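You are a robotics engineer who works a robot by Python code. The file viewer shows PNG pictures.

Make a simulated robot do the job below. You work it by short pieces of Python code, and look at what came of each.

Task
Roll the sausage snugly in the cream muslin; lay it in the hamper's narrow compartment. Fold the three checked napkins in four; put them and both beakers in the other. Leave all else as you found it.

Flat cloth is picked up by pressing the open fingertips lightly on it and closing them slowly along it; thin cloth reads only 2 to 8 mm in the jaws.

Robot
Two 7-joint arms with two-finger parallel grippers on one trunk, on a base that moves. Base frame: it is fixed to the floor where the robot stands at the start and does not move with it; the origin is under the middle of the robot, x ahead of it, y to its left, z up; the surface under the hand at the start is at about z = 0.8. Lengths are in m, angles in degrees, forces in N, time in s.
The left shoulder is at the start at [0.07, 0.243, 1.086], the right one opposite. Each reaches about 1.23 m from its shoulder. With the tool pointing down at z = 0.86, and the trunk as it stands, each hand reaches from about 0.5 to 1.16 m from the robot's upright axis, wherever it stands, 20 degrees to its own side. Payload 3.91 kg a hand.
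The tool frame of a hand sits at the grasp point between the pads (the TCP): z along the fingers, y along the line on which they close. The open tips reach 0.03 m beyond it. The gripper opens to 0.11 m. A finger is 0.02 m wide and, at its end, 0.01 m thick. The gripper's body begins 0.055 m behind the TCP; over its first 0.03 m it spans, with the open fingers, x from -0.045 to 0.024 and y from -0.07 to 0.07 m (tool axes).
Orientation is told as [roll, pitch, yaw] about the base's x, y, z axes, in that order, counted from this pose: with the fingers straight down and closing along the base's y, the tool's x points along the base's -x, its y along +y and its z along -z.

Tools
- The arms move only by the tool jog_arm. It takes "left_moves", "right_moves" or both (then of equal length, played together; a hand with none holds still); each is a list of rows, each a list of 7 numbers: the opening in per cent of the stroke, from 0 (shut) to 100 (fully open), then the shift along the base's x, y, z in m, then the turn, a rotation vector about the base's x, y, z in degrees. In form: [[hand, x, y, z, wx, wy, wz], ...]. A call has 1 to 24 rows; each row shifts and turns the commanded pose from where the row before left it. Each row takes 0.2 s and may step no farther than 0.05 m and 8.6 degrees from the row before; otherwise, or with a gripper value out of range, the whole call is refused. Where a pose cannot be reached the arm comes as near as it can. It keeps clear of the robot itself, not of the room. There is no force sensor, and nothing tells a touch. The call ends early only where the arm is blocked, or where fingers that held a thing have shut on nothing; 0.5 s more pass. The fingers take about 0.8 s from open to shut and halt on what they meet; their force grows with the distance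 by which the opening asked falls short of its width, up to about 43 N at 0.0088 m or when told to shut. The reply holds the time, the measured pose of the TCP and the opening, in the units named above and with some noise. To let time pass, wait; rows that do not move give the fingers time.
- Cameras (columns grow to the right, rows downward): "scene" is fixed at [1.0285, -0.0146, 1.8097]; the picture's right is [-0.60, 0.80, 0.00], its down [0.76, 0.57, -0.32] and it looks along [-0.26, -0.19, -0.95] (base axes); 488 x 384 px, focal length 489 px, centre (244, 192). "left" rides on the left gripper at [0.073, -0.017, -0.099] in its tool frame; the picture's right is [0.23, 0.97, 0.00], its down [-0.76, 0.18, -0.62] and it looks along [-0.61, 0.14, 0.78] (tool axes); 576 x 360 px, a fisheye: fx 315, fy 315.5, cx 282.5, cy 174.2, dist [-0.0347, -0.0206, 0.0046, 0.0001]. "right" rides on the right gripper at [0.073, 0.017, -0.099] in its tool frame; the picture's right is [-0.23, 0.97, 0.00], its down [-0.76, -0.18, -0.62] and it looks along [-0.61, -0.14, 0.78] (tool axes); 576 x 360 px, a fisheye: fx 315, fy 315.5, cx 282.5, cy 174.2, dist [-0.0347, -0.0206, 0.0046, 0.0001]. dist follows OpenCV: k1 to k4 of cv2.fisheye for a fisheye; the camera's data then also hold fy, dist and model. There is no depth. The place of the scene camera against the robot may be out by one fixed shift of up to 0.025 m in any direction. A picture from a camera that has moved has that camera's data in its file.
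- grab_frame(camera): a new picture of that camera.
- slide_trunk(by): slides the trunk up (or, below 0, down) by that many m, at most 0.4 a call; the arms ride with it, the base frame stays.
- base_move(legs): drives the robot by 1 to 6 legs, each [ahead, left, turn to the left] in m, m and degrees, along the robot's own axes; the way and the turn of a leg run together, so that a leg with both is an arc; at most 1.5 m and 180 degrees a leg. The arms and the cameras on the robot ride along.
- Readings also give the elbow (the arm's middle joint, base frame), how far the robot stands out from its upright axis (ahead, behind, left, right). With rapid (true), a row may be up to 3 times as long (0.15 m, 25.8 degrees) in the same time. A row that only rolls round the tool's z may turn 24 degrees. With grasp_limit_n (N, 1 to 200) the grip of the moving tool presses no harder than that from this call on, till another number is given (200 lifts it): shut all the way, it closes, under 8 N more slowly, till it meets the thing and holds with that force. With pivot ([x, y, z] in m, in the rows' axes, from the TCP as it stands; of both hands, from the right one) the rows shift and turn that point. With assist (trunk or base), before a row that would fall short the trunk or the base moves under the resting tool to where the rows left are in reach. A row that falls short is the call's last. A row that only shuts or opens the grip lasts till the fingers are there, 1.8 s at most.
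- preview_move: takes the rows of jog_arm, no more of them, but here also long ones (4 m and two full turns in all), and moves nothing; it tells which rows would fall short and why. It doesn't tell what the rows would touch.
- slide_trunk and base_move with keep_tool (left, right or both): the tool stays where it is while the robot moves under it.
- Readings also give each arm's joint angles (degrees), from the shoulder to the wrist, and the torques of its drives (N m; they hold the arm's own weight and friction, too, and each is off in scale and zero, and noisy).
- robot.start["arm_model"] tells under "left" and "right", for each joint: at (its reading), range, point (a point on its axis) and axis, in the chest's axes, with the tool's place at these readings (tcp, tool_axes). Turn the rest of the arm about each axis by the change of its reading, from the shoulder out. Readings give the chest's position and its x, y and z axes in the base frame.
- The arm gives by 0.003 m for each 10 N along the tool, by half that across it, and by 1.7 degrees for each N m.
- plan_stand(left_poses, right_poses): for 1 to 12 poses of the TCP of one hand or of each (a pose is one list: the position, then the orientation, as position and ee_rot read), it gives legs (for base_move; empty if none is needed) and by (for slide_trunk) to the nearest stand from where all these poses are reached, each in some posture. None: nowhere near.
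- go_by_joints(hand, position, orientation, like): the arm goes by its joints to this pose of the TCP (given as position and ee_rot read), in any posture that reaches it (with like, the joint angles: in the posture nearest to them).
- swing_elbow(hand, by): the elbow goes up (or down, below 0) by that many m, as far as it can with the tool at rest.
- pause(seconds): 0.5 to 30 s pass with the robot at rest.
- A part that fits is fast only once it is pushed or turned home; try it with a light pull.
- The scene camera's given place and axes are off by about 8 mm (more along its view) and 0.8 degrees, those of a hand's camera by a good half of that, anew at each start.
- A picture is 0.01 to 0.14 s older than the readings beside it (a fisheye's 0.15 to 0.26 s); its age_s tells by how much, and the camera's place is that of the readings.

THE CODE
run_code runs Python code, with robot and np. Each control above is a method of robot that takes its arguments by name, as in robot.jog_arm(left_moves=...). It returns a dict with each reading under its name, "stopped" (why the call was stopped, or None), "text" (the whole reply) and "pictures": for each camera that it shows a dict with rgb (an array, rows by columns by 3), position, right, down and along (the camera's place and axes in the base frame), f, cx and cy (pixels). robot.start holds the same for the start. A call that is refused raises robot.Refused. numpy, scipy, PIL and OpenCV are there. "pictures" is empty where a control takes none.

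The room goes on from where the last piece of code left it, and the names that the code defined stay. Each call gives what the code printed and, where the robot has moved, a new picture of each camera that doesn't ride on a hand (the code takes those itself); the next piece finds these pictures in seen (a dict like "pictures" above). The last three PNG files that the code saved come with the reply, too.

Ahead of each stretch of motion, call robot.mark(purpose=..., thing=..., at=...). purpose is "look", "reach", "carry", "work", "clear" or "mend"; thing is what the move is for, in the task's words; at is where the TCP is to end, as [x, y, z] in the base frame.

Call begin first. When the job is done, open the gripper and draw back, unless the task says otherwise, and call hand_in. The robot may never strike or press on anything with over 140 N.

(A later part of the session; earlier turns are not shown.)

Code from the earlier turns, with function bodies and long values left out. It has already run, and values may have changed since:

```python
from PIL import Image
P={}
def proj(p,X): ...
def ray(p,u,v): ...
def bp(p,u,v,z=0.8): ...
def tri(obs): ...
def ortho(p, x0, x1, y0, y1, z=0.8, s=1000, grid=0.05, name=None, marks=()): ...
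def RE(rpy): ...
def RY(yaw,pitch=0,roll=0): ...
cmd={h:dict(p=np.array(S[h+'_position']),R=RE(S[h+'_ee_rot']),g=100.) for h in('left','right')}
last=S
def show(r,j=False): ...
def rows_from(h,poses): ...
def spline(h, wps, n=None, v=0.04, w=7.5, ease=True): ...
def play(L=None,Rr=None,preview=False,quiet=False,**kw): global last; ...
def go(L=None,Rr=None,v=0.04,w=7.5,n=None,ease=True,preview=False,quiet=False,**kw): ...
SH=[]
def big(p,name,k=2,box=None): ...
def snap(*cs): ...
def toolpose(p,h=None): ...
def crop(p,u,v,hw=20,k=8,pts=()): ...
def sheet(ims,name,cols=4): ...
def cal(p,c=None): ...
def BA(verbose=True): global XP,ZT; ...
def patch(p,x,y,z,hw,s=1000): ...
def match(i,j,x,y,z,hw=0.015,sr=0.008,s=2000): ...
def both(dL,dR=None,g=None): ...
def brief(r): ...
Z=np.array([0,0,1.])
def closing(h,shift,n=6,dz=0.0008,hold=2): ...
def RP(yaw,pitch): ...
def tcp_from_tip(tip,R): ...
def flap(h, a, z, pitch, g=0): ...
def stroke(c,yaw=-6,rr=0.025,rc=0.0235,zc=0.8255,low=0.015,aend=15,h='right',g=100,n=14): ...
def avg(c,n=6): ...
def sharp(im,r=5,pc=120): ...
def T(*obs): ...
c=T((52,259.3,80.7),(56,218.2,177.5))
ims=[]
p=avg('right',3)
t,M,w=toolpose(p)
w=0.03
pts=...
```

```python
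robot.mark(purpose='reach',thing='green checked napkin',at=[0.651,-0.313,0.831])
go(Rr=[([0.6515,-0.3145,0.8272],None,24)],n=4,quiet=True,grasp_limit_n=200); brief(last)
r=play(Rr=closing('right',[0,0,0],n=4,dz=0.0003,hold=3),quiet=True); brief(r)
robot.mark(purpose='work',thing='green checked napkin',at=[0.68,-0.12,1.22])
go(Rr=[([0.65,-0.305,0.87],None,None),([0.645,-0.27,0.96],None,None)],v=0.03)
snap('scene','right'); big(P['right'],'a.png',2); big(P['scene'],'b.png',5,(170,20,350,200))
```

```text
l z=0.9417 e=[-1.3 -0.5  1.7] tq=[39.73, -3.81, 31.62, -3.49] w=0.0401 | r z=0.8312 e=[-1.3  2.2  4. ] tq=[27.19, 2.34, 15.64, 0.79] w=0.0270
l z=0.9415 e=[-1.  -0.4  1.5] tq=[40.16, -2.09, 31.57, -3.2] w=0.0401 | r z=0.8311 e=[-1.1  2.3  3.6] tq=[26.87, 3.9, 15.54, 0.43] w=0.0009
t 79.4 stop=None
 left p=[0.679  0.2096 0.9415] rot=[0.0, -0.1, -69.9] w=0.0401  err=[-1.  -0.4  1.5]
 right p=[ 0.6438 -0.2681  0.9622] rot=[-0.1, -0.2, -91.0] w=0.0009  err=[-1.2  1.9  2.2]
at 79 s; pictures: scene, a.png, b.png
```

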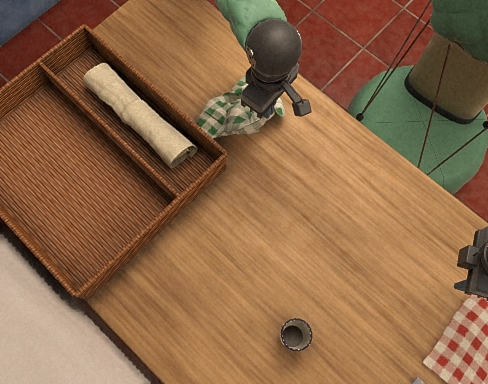

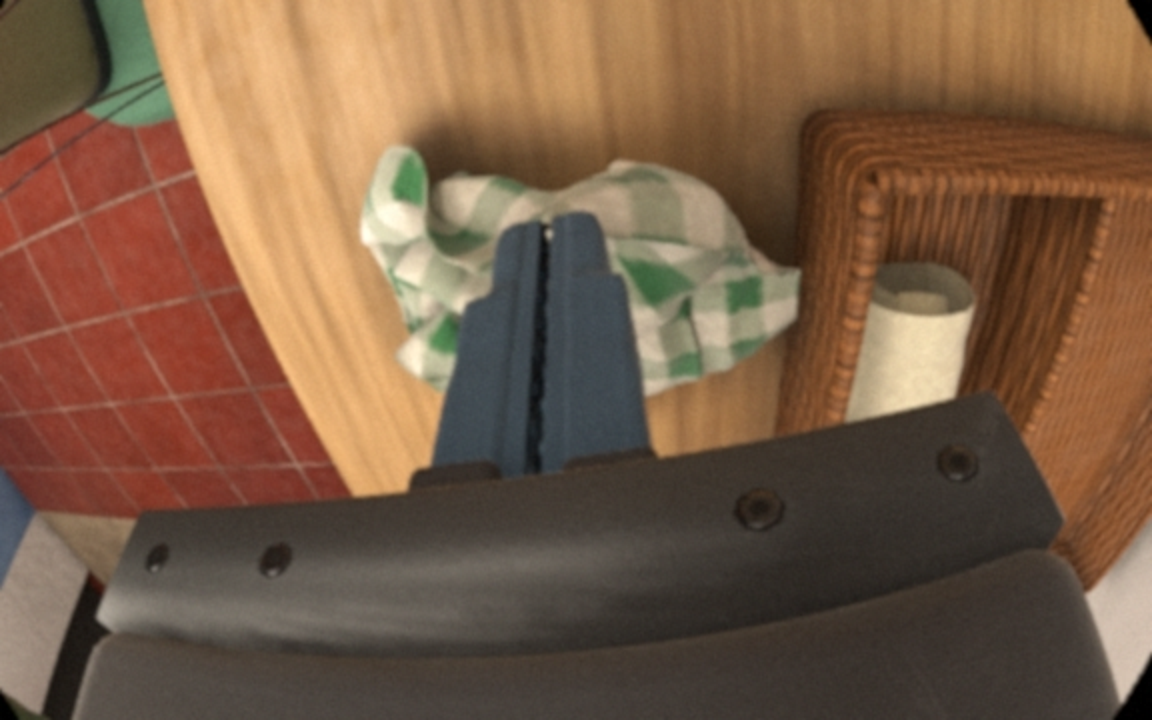

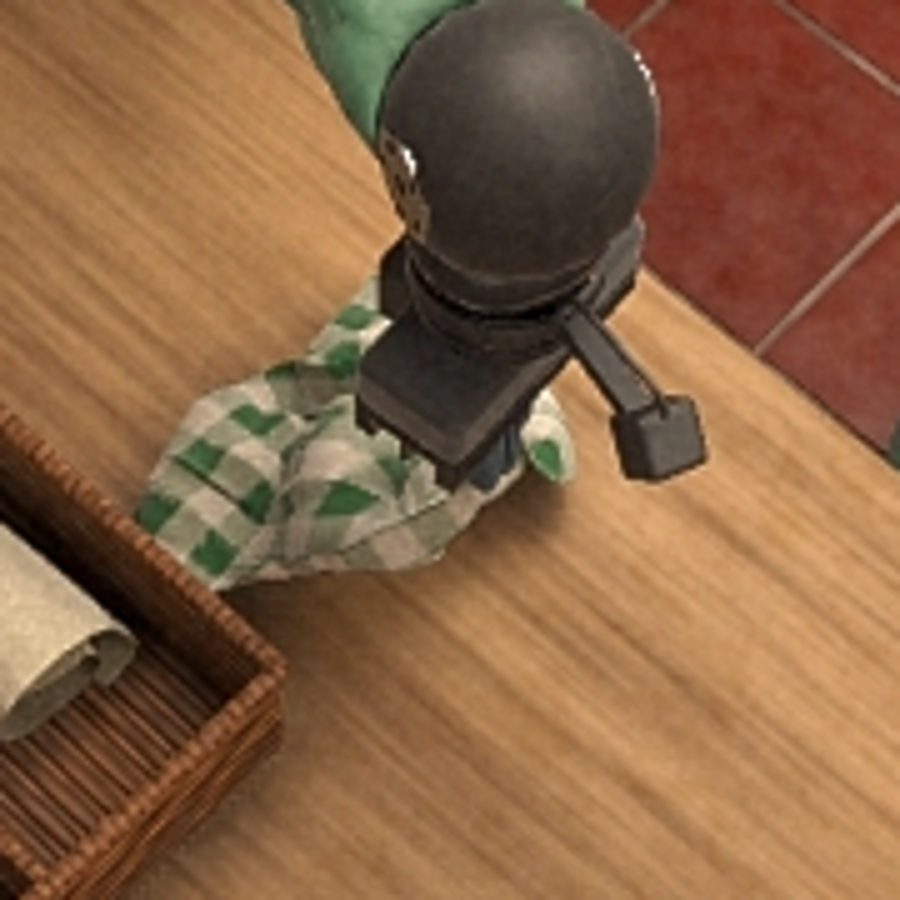

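```python
Lw=[([0.68,0.15,1.0],RP(-90,-60),50)]
Rw=[([0.645,-0.245,1.1],None,None),([0.66,-0.17,1.27],None,None)]
go(L=Lw,Rr=Rw,preview=True)
robot.mark(purpose='work',thing='green checked napkin',at=Rw[-1][0])
go(L=Lw,Rr=Rw,v=0.025); show(last,True)
snap('scene','right','left'); big(P['right'],'a.png',2); big(P['scene'],'b.png',4,(130,0,380,230)); big(P['left'],'c.png',2)
```

```text
every row is in reach
t 83.4 stop=None
 left p=[0.679  0.1505 1.0016] rot=[0.0, -60.0, -90.0] w=0.0532  err=[-1.   0.5  1.6]
 right p=[ 0.6586 -0.1675  1.2716] rot=[-0.1, -0.3, -91.0] w=0.0009  err=[-1.4  2.5  1.6]
t 83.4 stop=None
 left p=[0.679  0.1505 1.0016] rot=[0.0, -60.0, -90.0] w=0.0532  err=[-1.   0.5  1.6]
   q=[71.5, 59.9, -64.8, 117.5, 123.5, -53.8, -44.1] tq=[35.42, 5.17, 31.75, -1.24, 0.28, 0.67, 0.76] el=[0.36, 0.694, 1.001]
 right p=[ 0.6586 -0.1675  1.2716] rot=[-0.1, -0.3, -91.0] w=0.0009  err=[-1.4  2.5  1.6]
   q=[125.8, 43.3, -92.5, 104.2, -59.2, 104.5, -24.6] tq=[33.67, -9.91, 16.17, -8.24, -0.02, 0.18, -0.2] el=[0.411, -0.586, 1.325]
at 85 s; pictures: scene, a.png, b.png, c.png
```

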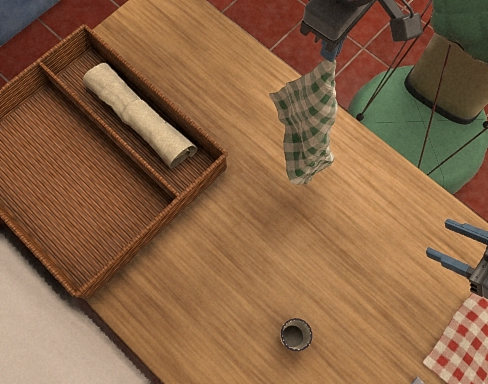

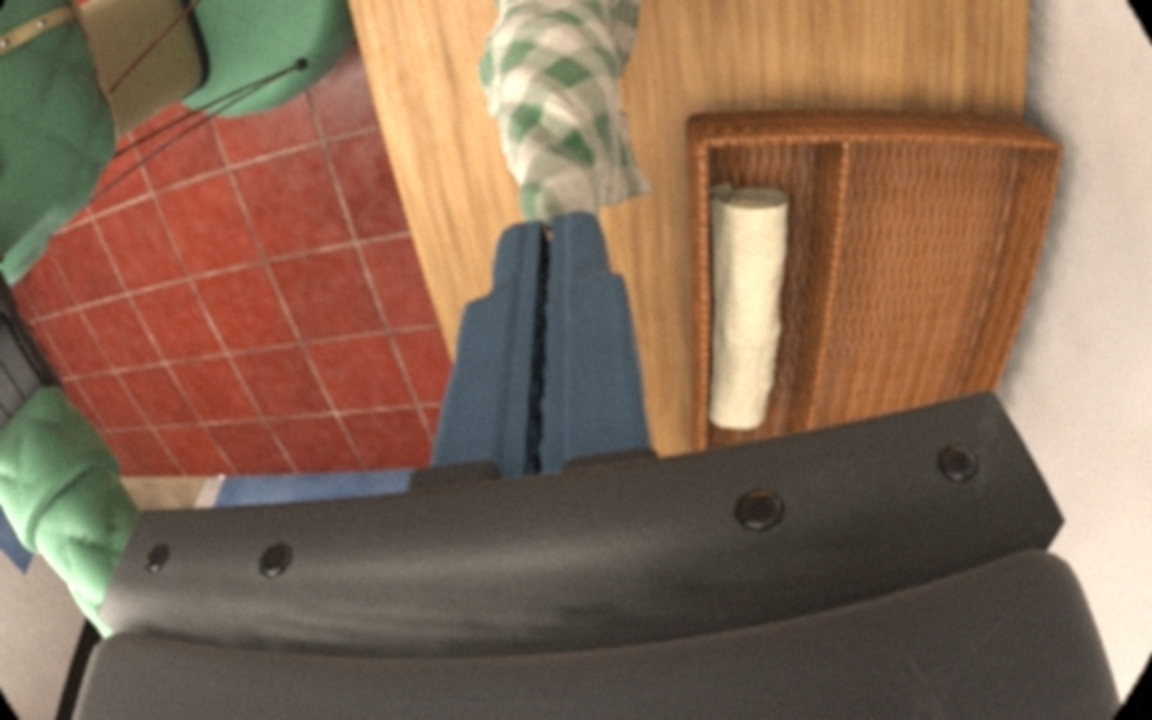

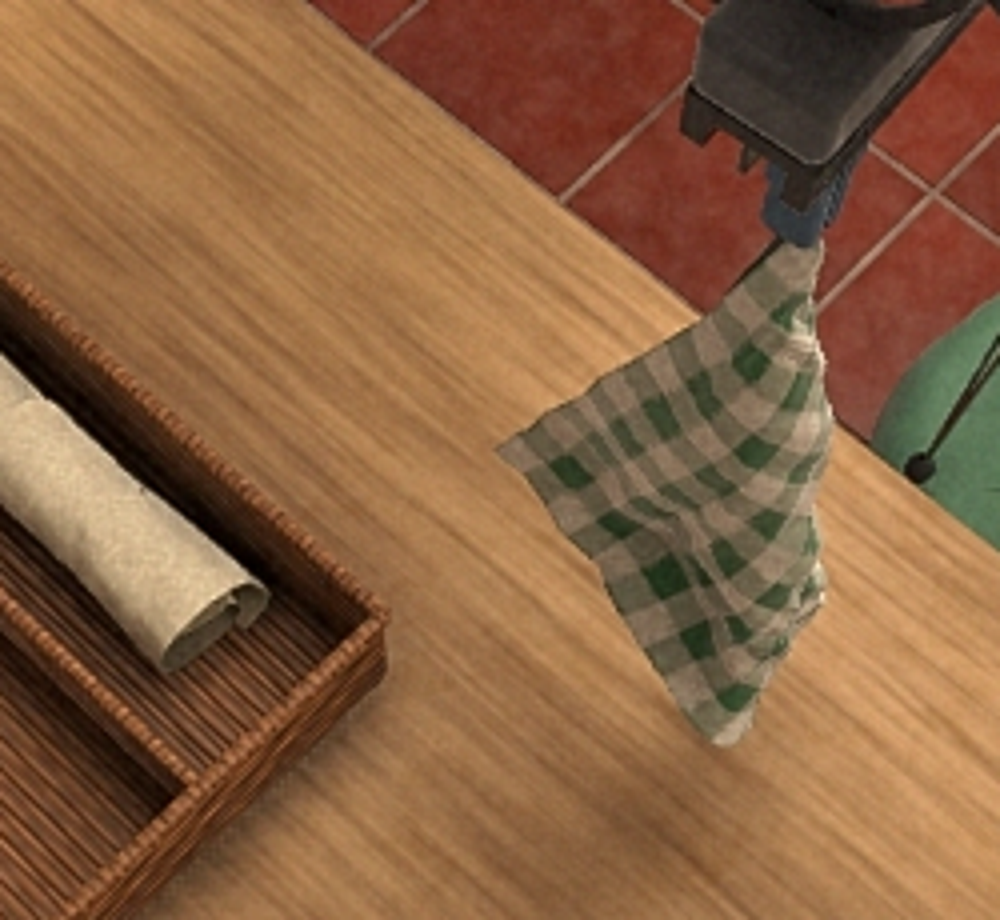

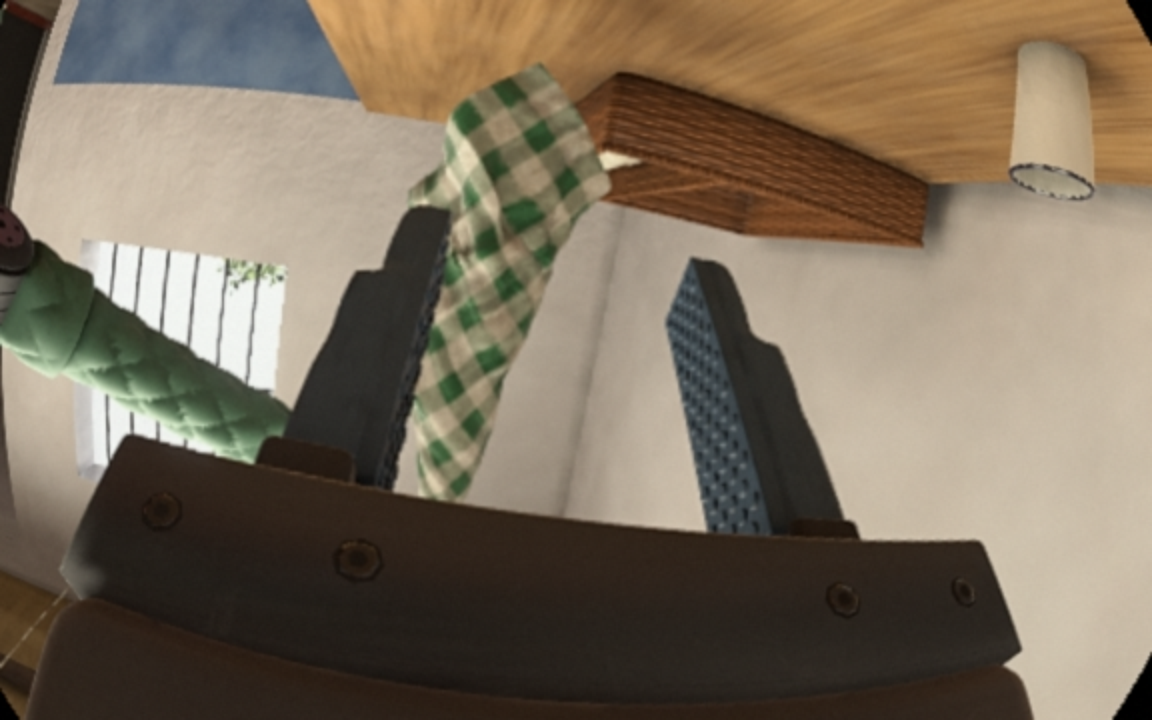

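```python
a=snap('scene','right','left'); 
import time; time.sleep(1.0)
b=snap('scene','right','left'); print([p['id'] for p in a+b])
sheet([crop(a[0],305,125,hw=70,k=4),crop(a[1],285,60,hw=70,k=4),crop(a[2],255,95,hw=70,k=4),crop(b[0],305,125,hw=70,k=4),crop(b[1],285,60,hw=70,k=4),crop(b[2],255,95,hw=70,k=4)],'a.png',3)
```

```text
[64, 65, 66, 67, 68, 69]
at 88 s; pictures: a.png
```

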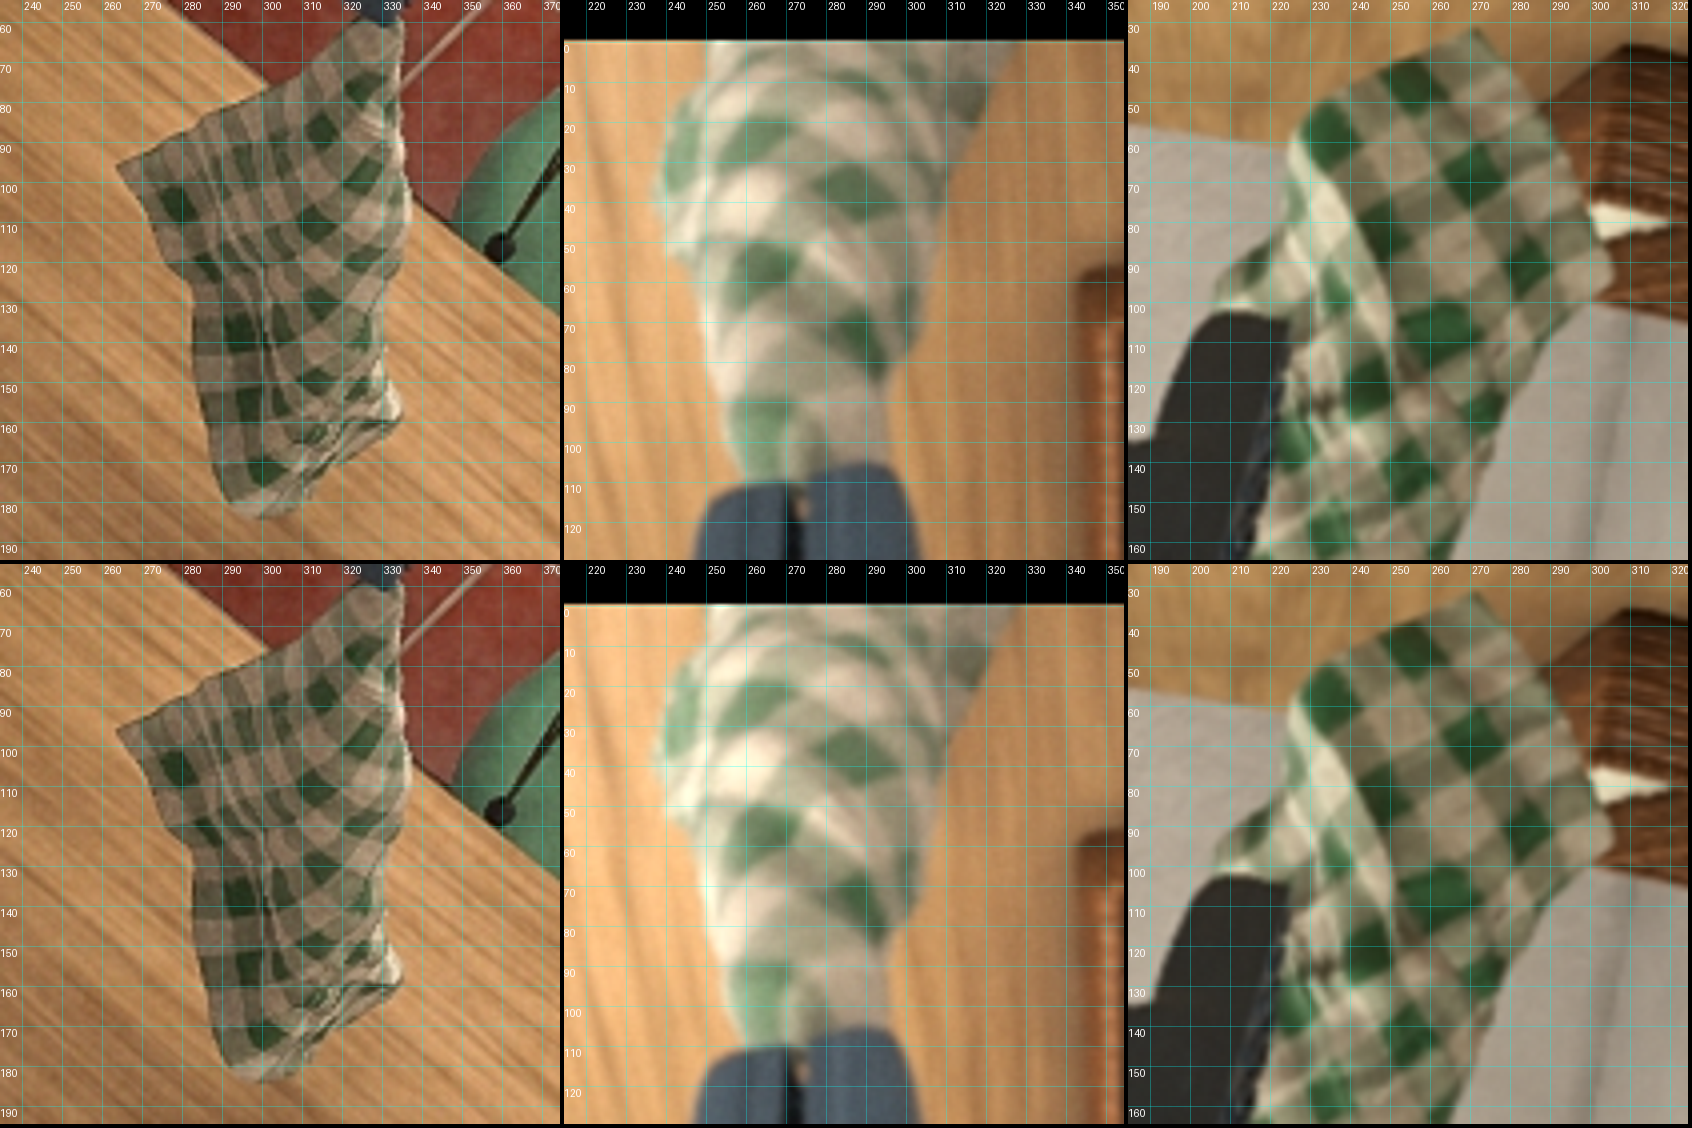

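```python
tip=np.array(last['right_position'])-Z*0.03
def onray(p,u,v,c,L):
    p=cal(p); d=ray(p,u,v); o=p['position']-c; b=d@o; disc=b*b-(o@o-L*L)
    if disc<0: return None
    return p['position']+d*(-b+np.sqrt(disc))
for L in(0.27,0.28,0.29):
    A=onray(SH[67],263.5,95.5,tip,L); print(A,proj(cal(SH[69]),A),proj(cal(SH[68]),A))
for s,l in[((296,183),(305,93)),((296,183),(271,31)),((335,158),(226,57)),((335,158),(271,31)),((335,158),(207,97)),((300,172),(284,90)),((282,128),(271,31))]:
    print(s,l,end=' '); X=T((67,*s),(69,*l)); print('    d',np.linalg.norm(X-tip))
sharp(Image.fromarray(avg('scene',5)['rgb']).crop((250,45,350,195)).resize((800,1200),Image.BICUBIC)).point(lambda v:min(255,v*1.5)).save('a.png')
sharp(Image.fromarray(avg('left',5)['rgb']).crop((185,20,325,260)).resize((700,1200),Image.BICUBIC)).point(lambda v:min(255,v*1.3)).save('b.png')
big(SH[68],'c.png',2)
```

```text
[ 0.6417 -0.2755  0.9947] [233.4629 127.5278] [288.3939 104.3204]
[ 0.6372 -0.2784  0.9854] [232.01   121.8028] [285.5819 103.8764]
[ 0.6328 -0.2813  0.9761] [230.5911 116.174 ] [282.9116 103.4586]
(296, 183) (305, 93) [ 0.727  -0.1316  0.9314] 1.7
    d 0.3197184576443876
(296, 183) (271, 31) [ 0.6818 -0.1451  0.8478] 9.4
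    d 0.3951654521659689
(335, 158) (226, 57) [ 0.624  -0.1044  0.9082] 1.3
    d 0.3411108731121356
(335, 158) (271, 31) [ 0.6435 -0.1018  0.8795] 22.8
    d 0.368319327954389
(335, 158) (207, 97) [ 0.6271 -0.0989  0.9542] 14.7
    d 0.29714778990784935
(300, 172) (284, 90) [ 0.702  -0.1391  0.9315] 0.2
    d 0.31436618820113416
(282, 128) (271, 31) [ 0.6422 -0.2353  0.8395] 19.2
    d 0.40809391276174073
at 88 s; pictures: a.png, b.png, c.png
```

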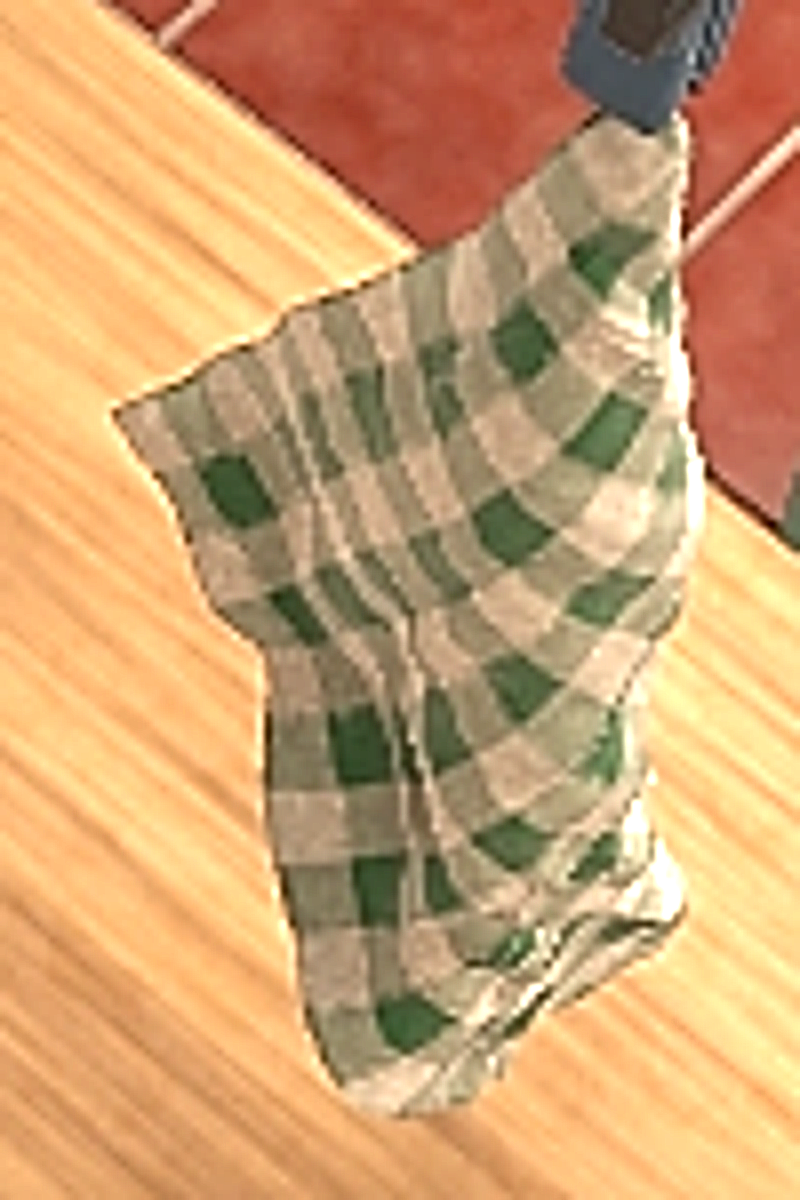

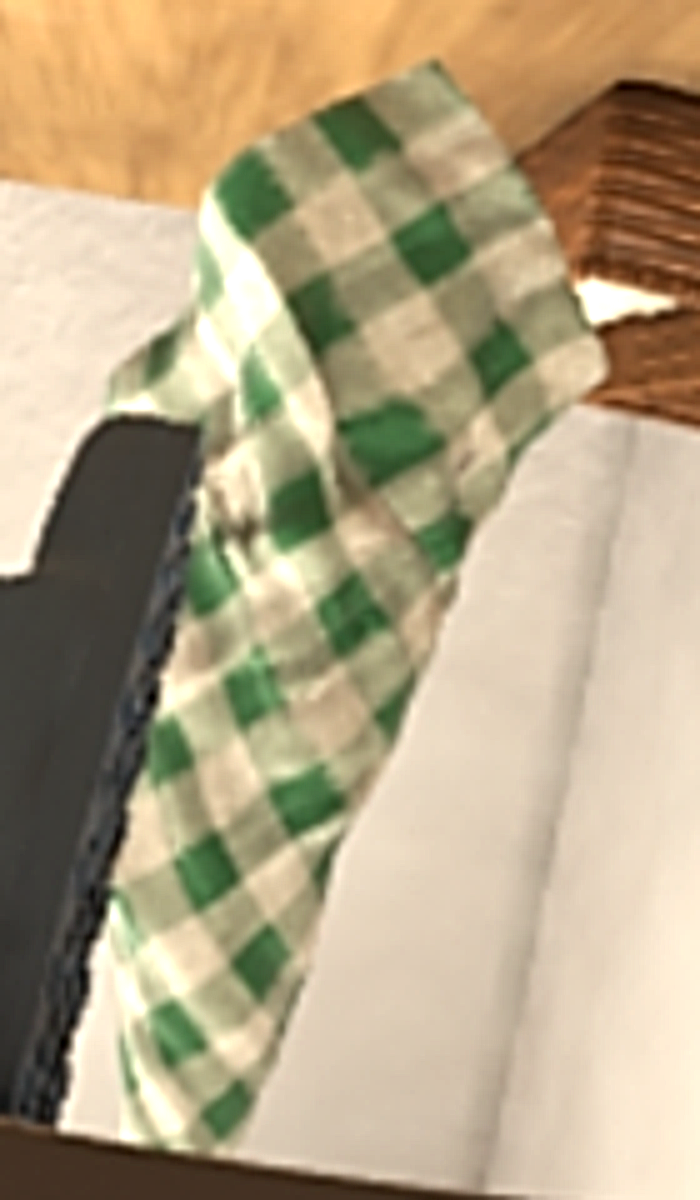

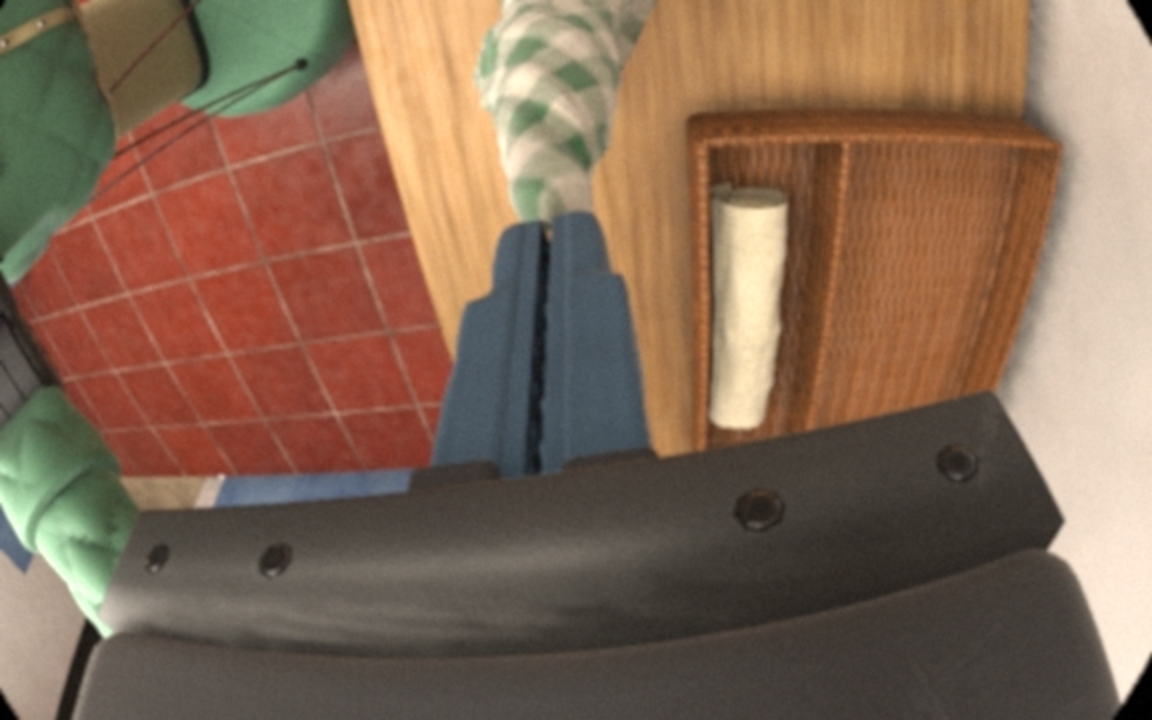

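```python
p=cmd['right']['p'].copy()
n=13; s=np.linspace(0,1,n+1)[1:]; s=0.5*s+0.5*(3*s**2-2*s**3)
a=[(p,RP(-91-155*k,0),0) for k in s]
play(Rr=a,preview=True)
robot.mark(purpose='work',thing='green checked napkin',at=list(p))
play(Rr=a); show(last,True)
for i in range(2):
    time.sleep(1.5); b=snap('scene','right','left')
print([p['id'] for p in b])
big(P['right'],'a.png',2); big(P['scene'],'b.png',4,(200,0,450,260)); big(P['left'],'c.png',2)
```

```text
every row is in reach
t 90.6 stop=None
 left p=[0.6792 0.1505 1.0016] rot=[0.0, -60.0, -90.0] w=0.0532  err=[-0.8  0.5  1.6]
 right p=[ 0.6587 -0.1681  1.2716] rot=[0.0, 0.0, 114.2] w=0.0007  err=[-1.3  1.9  1.6]
t 90.6 stop=None
 left p=[0.6792 0.1505 1.0016] rot=[0.0, -60.0, -90.0] w=0.0532  err=[-0.8  0.5  1.6]
   q=[71.6, 59.8, -64.9, 117.4, 123.5, -53.8, -44.0] tq=[36.31, 4.39, 32.33, -0.74, 0.3, 0.55, 0.75] el=[0.36, 0.693, 1.0]
 right p=[ 0.6587 -0.1681  1.2716] rot=[0.0, 0.0, 114.2] w=0.0007  err=[-1.3  1.9  1.6]
   q=[145.5, 39.2, -118.9, 104.2, -48.7, 90.8, 120.1] tq=[29.39, -12.78, 14.62, -11.06, 0.05, 0.31, -0.2] el=[0.334, -0.559, 1.433]
[75, 76, 77]
at 96 s; pictures: scene, a.png, b.png, c.png
```

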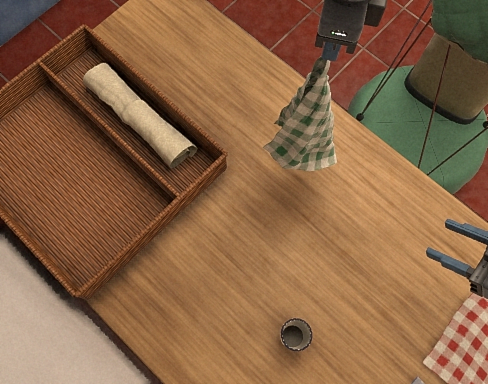

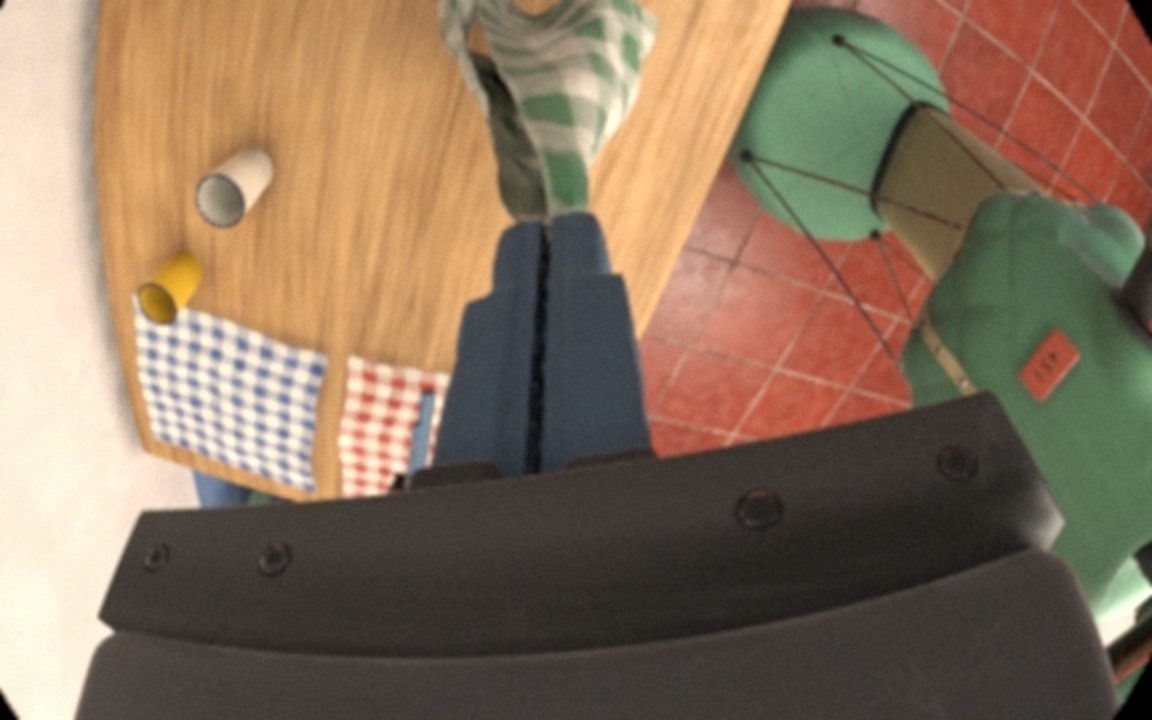

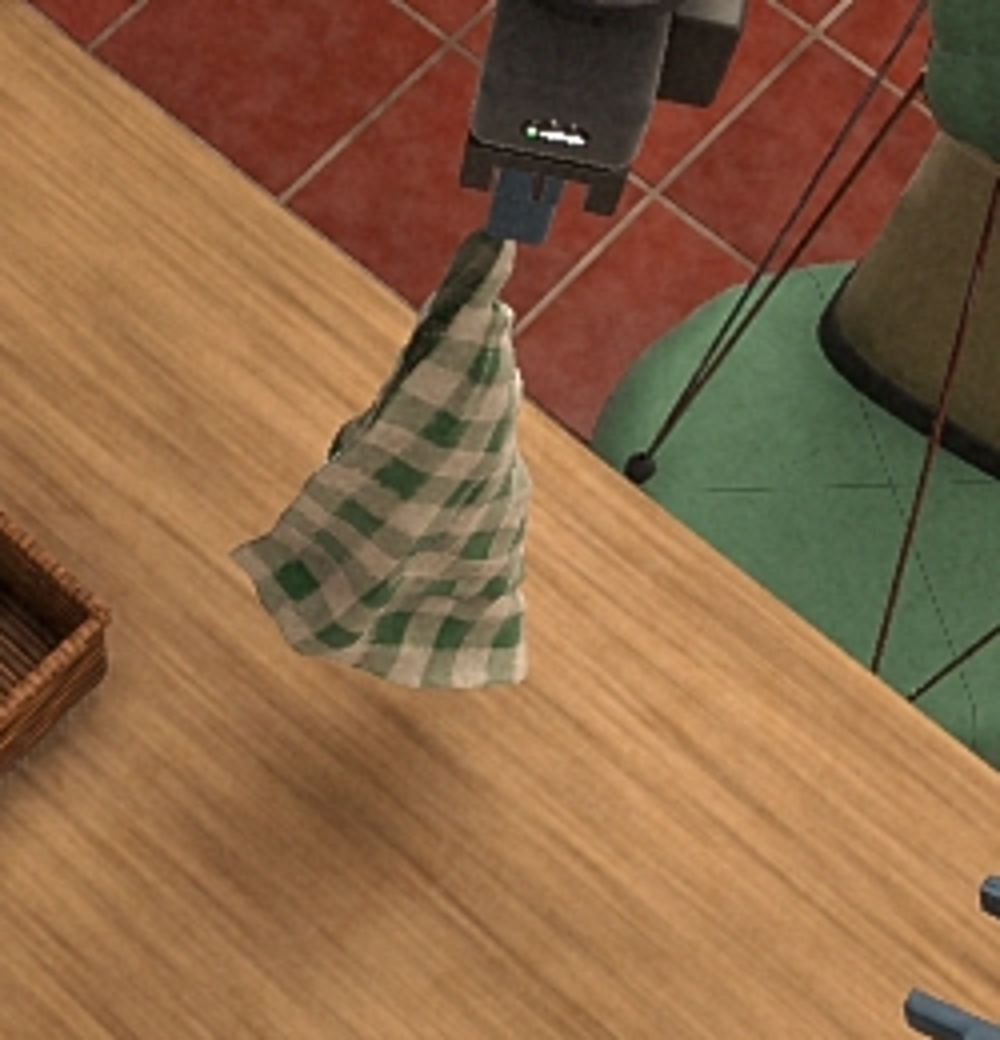

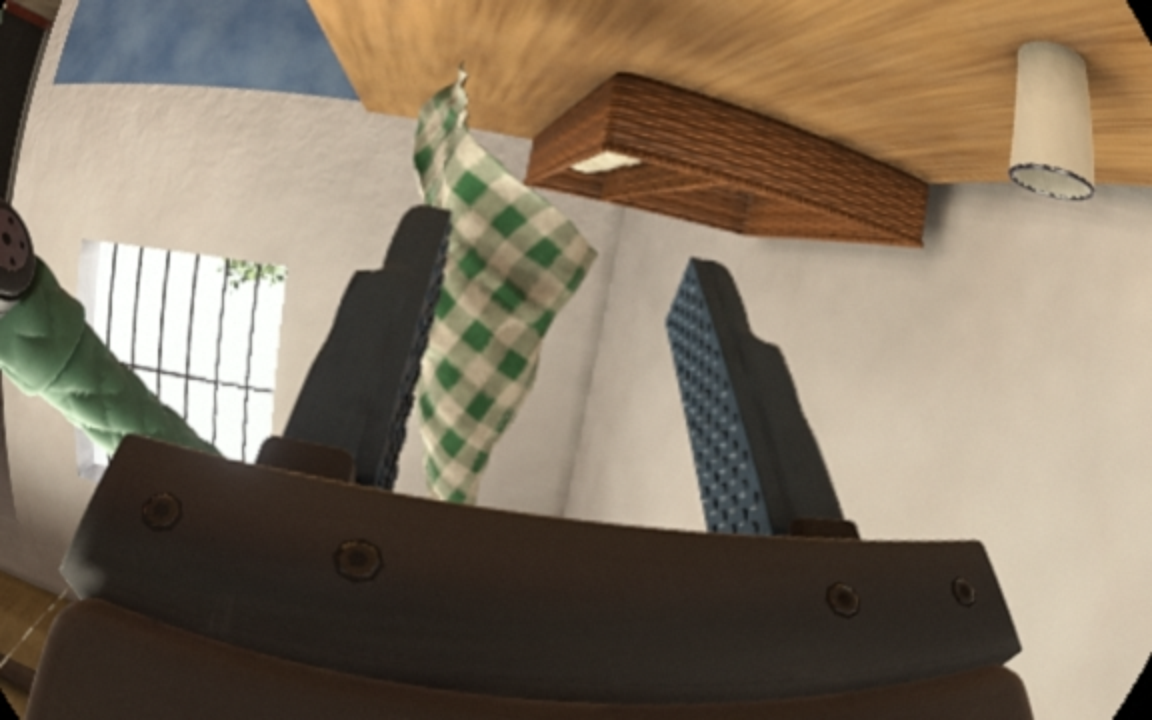

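```python
ims=[]
for i in range(4):
    b=snap('scene','left'); ims+=[crop(b[0],305,115,hw=70,k=3),crop(b[1],255,105,hw=105,k=2)]; time.sleep(0.6)
print([p['id'] for p in b])
sheet(ims,'a.png',4)
```

```text
[84, 85]
at 97 s; pictures: a.png
```

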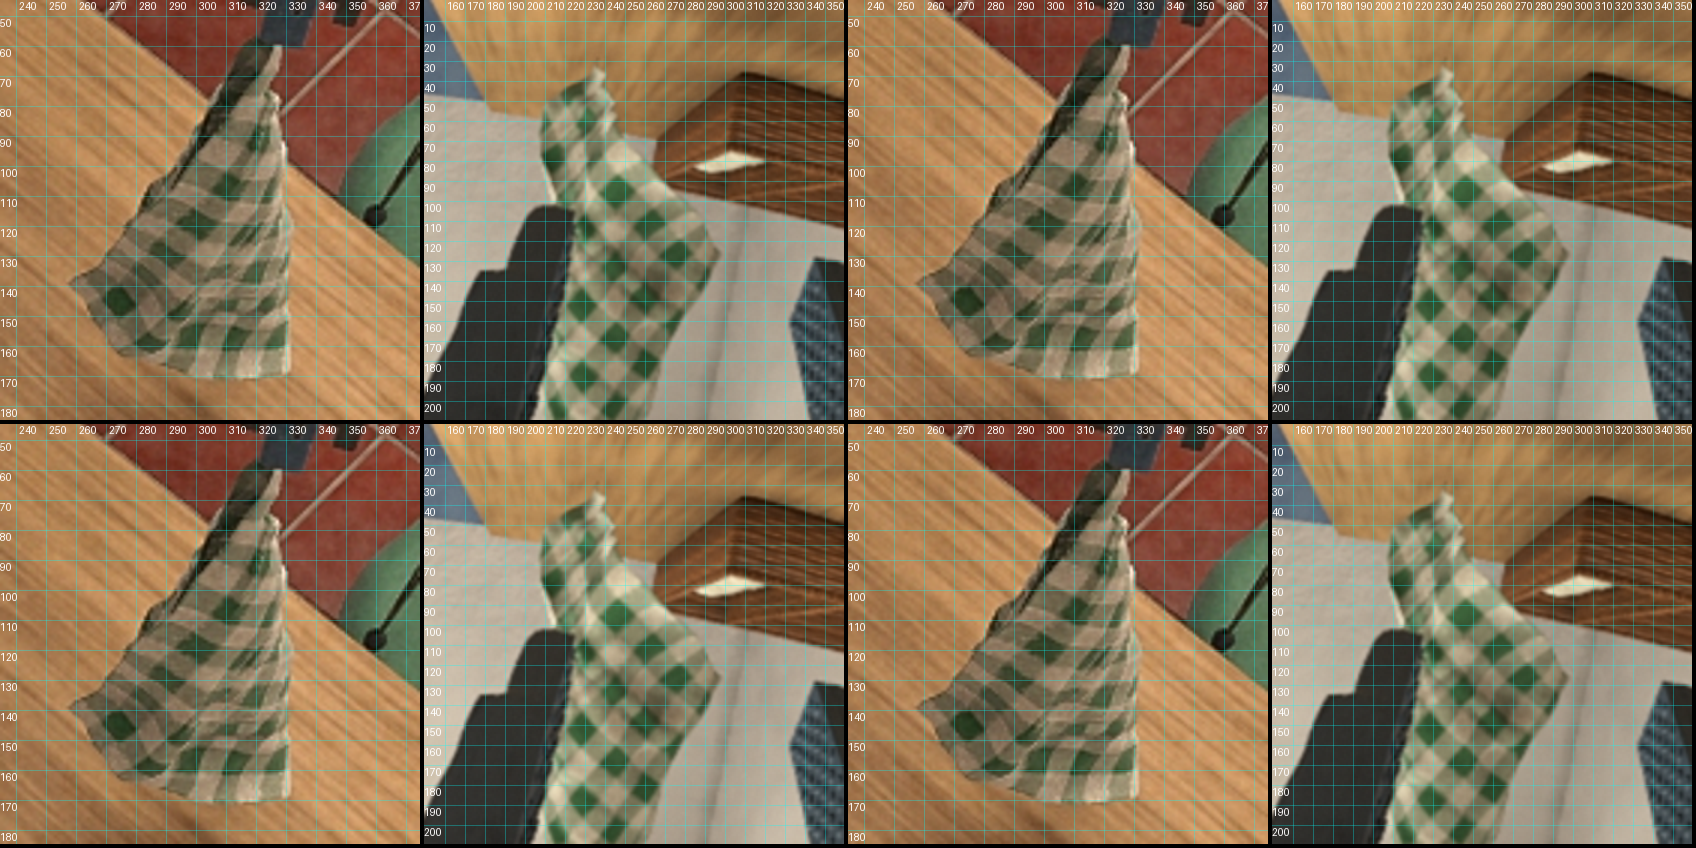

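```python
ims=[]
for i in range(4):
    last=robot.pause(seconds=0.8)
    b=snap('scene','left'); ims+=[crop(b[0],305,125,hw=70,k=3),crop(b[1],245,105,hw=105,k=2)]; print(last['t'])
print([p['id'] for p in b])
sheet(ims,'a.png',4)
```

```text
97.6
98.6
99.7
101.1
[92, 93]
at 102 s; pictures: scene, a.png
```

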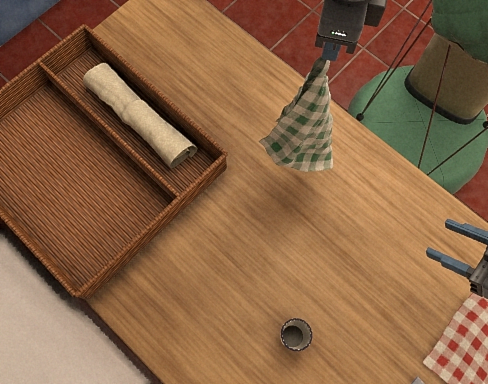

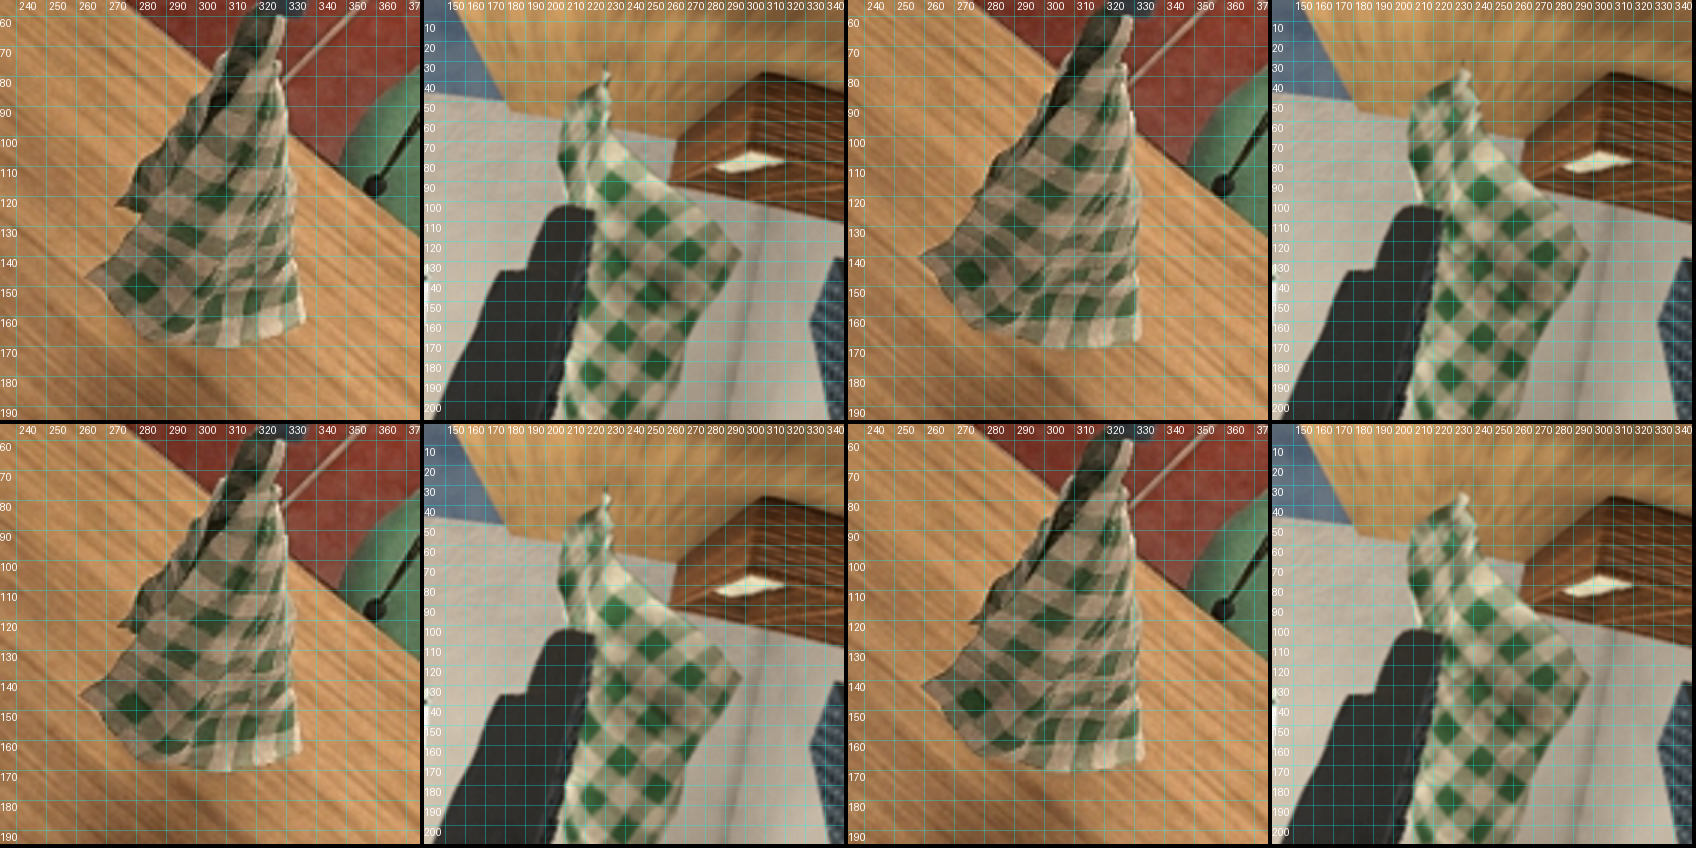

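```python
A=T((90,260.5,145),(91,297.5,126)); print(np.degrees(np.arctan2(A[1]-tip[1],A[0]-tip[0])),np.linalg.norm(A-tip))
p=cmd['right']['p'].copy()
n=24; s=np.linspace(0,1,n+1)[1:]; s=s-np.sin(2*np.pi*s)/(2*np.pi)*0.8
a=[(p,RP(-246+105*k,0),0) for k in s]
robot.mark(purpose='mend',thing='green checked napkin',at=list(p))
play(Rr=a)
ims=[]
for i in range(3):
    b=snap('scene','left'); ims+=[crop(b[0],325,135,hw=70,k=3),crop(b[1],245,105,hw=105,k=2)]; time.sleep(0.7)
print([p['id'] for p in b])
sheet(ims,'a.png',4); snap('right'); big(P['right'],'b.png',2); big(P['left'],'c.png',2)
```

```text
[ 0.7317 -0.2199  0.9771] 6.9
-35.63584196849025 0.2793944245130441
t 106.6 stop=None
 left p=[0.6791 0.1504 1.0015] rot=[0.0, -60.0, -90.0] w=0.0532  err=[-0.9  0.4  1.5]
 right p=[ 0.6579 -0.1681  1.2722] rot=[0.2, 0.0, -140.9] w=0.0007  err=[-2.1  1.9  2.2]
[98, 99]
at 107 s; pictures: scene, a.png, b.png, c.png
```

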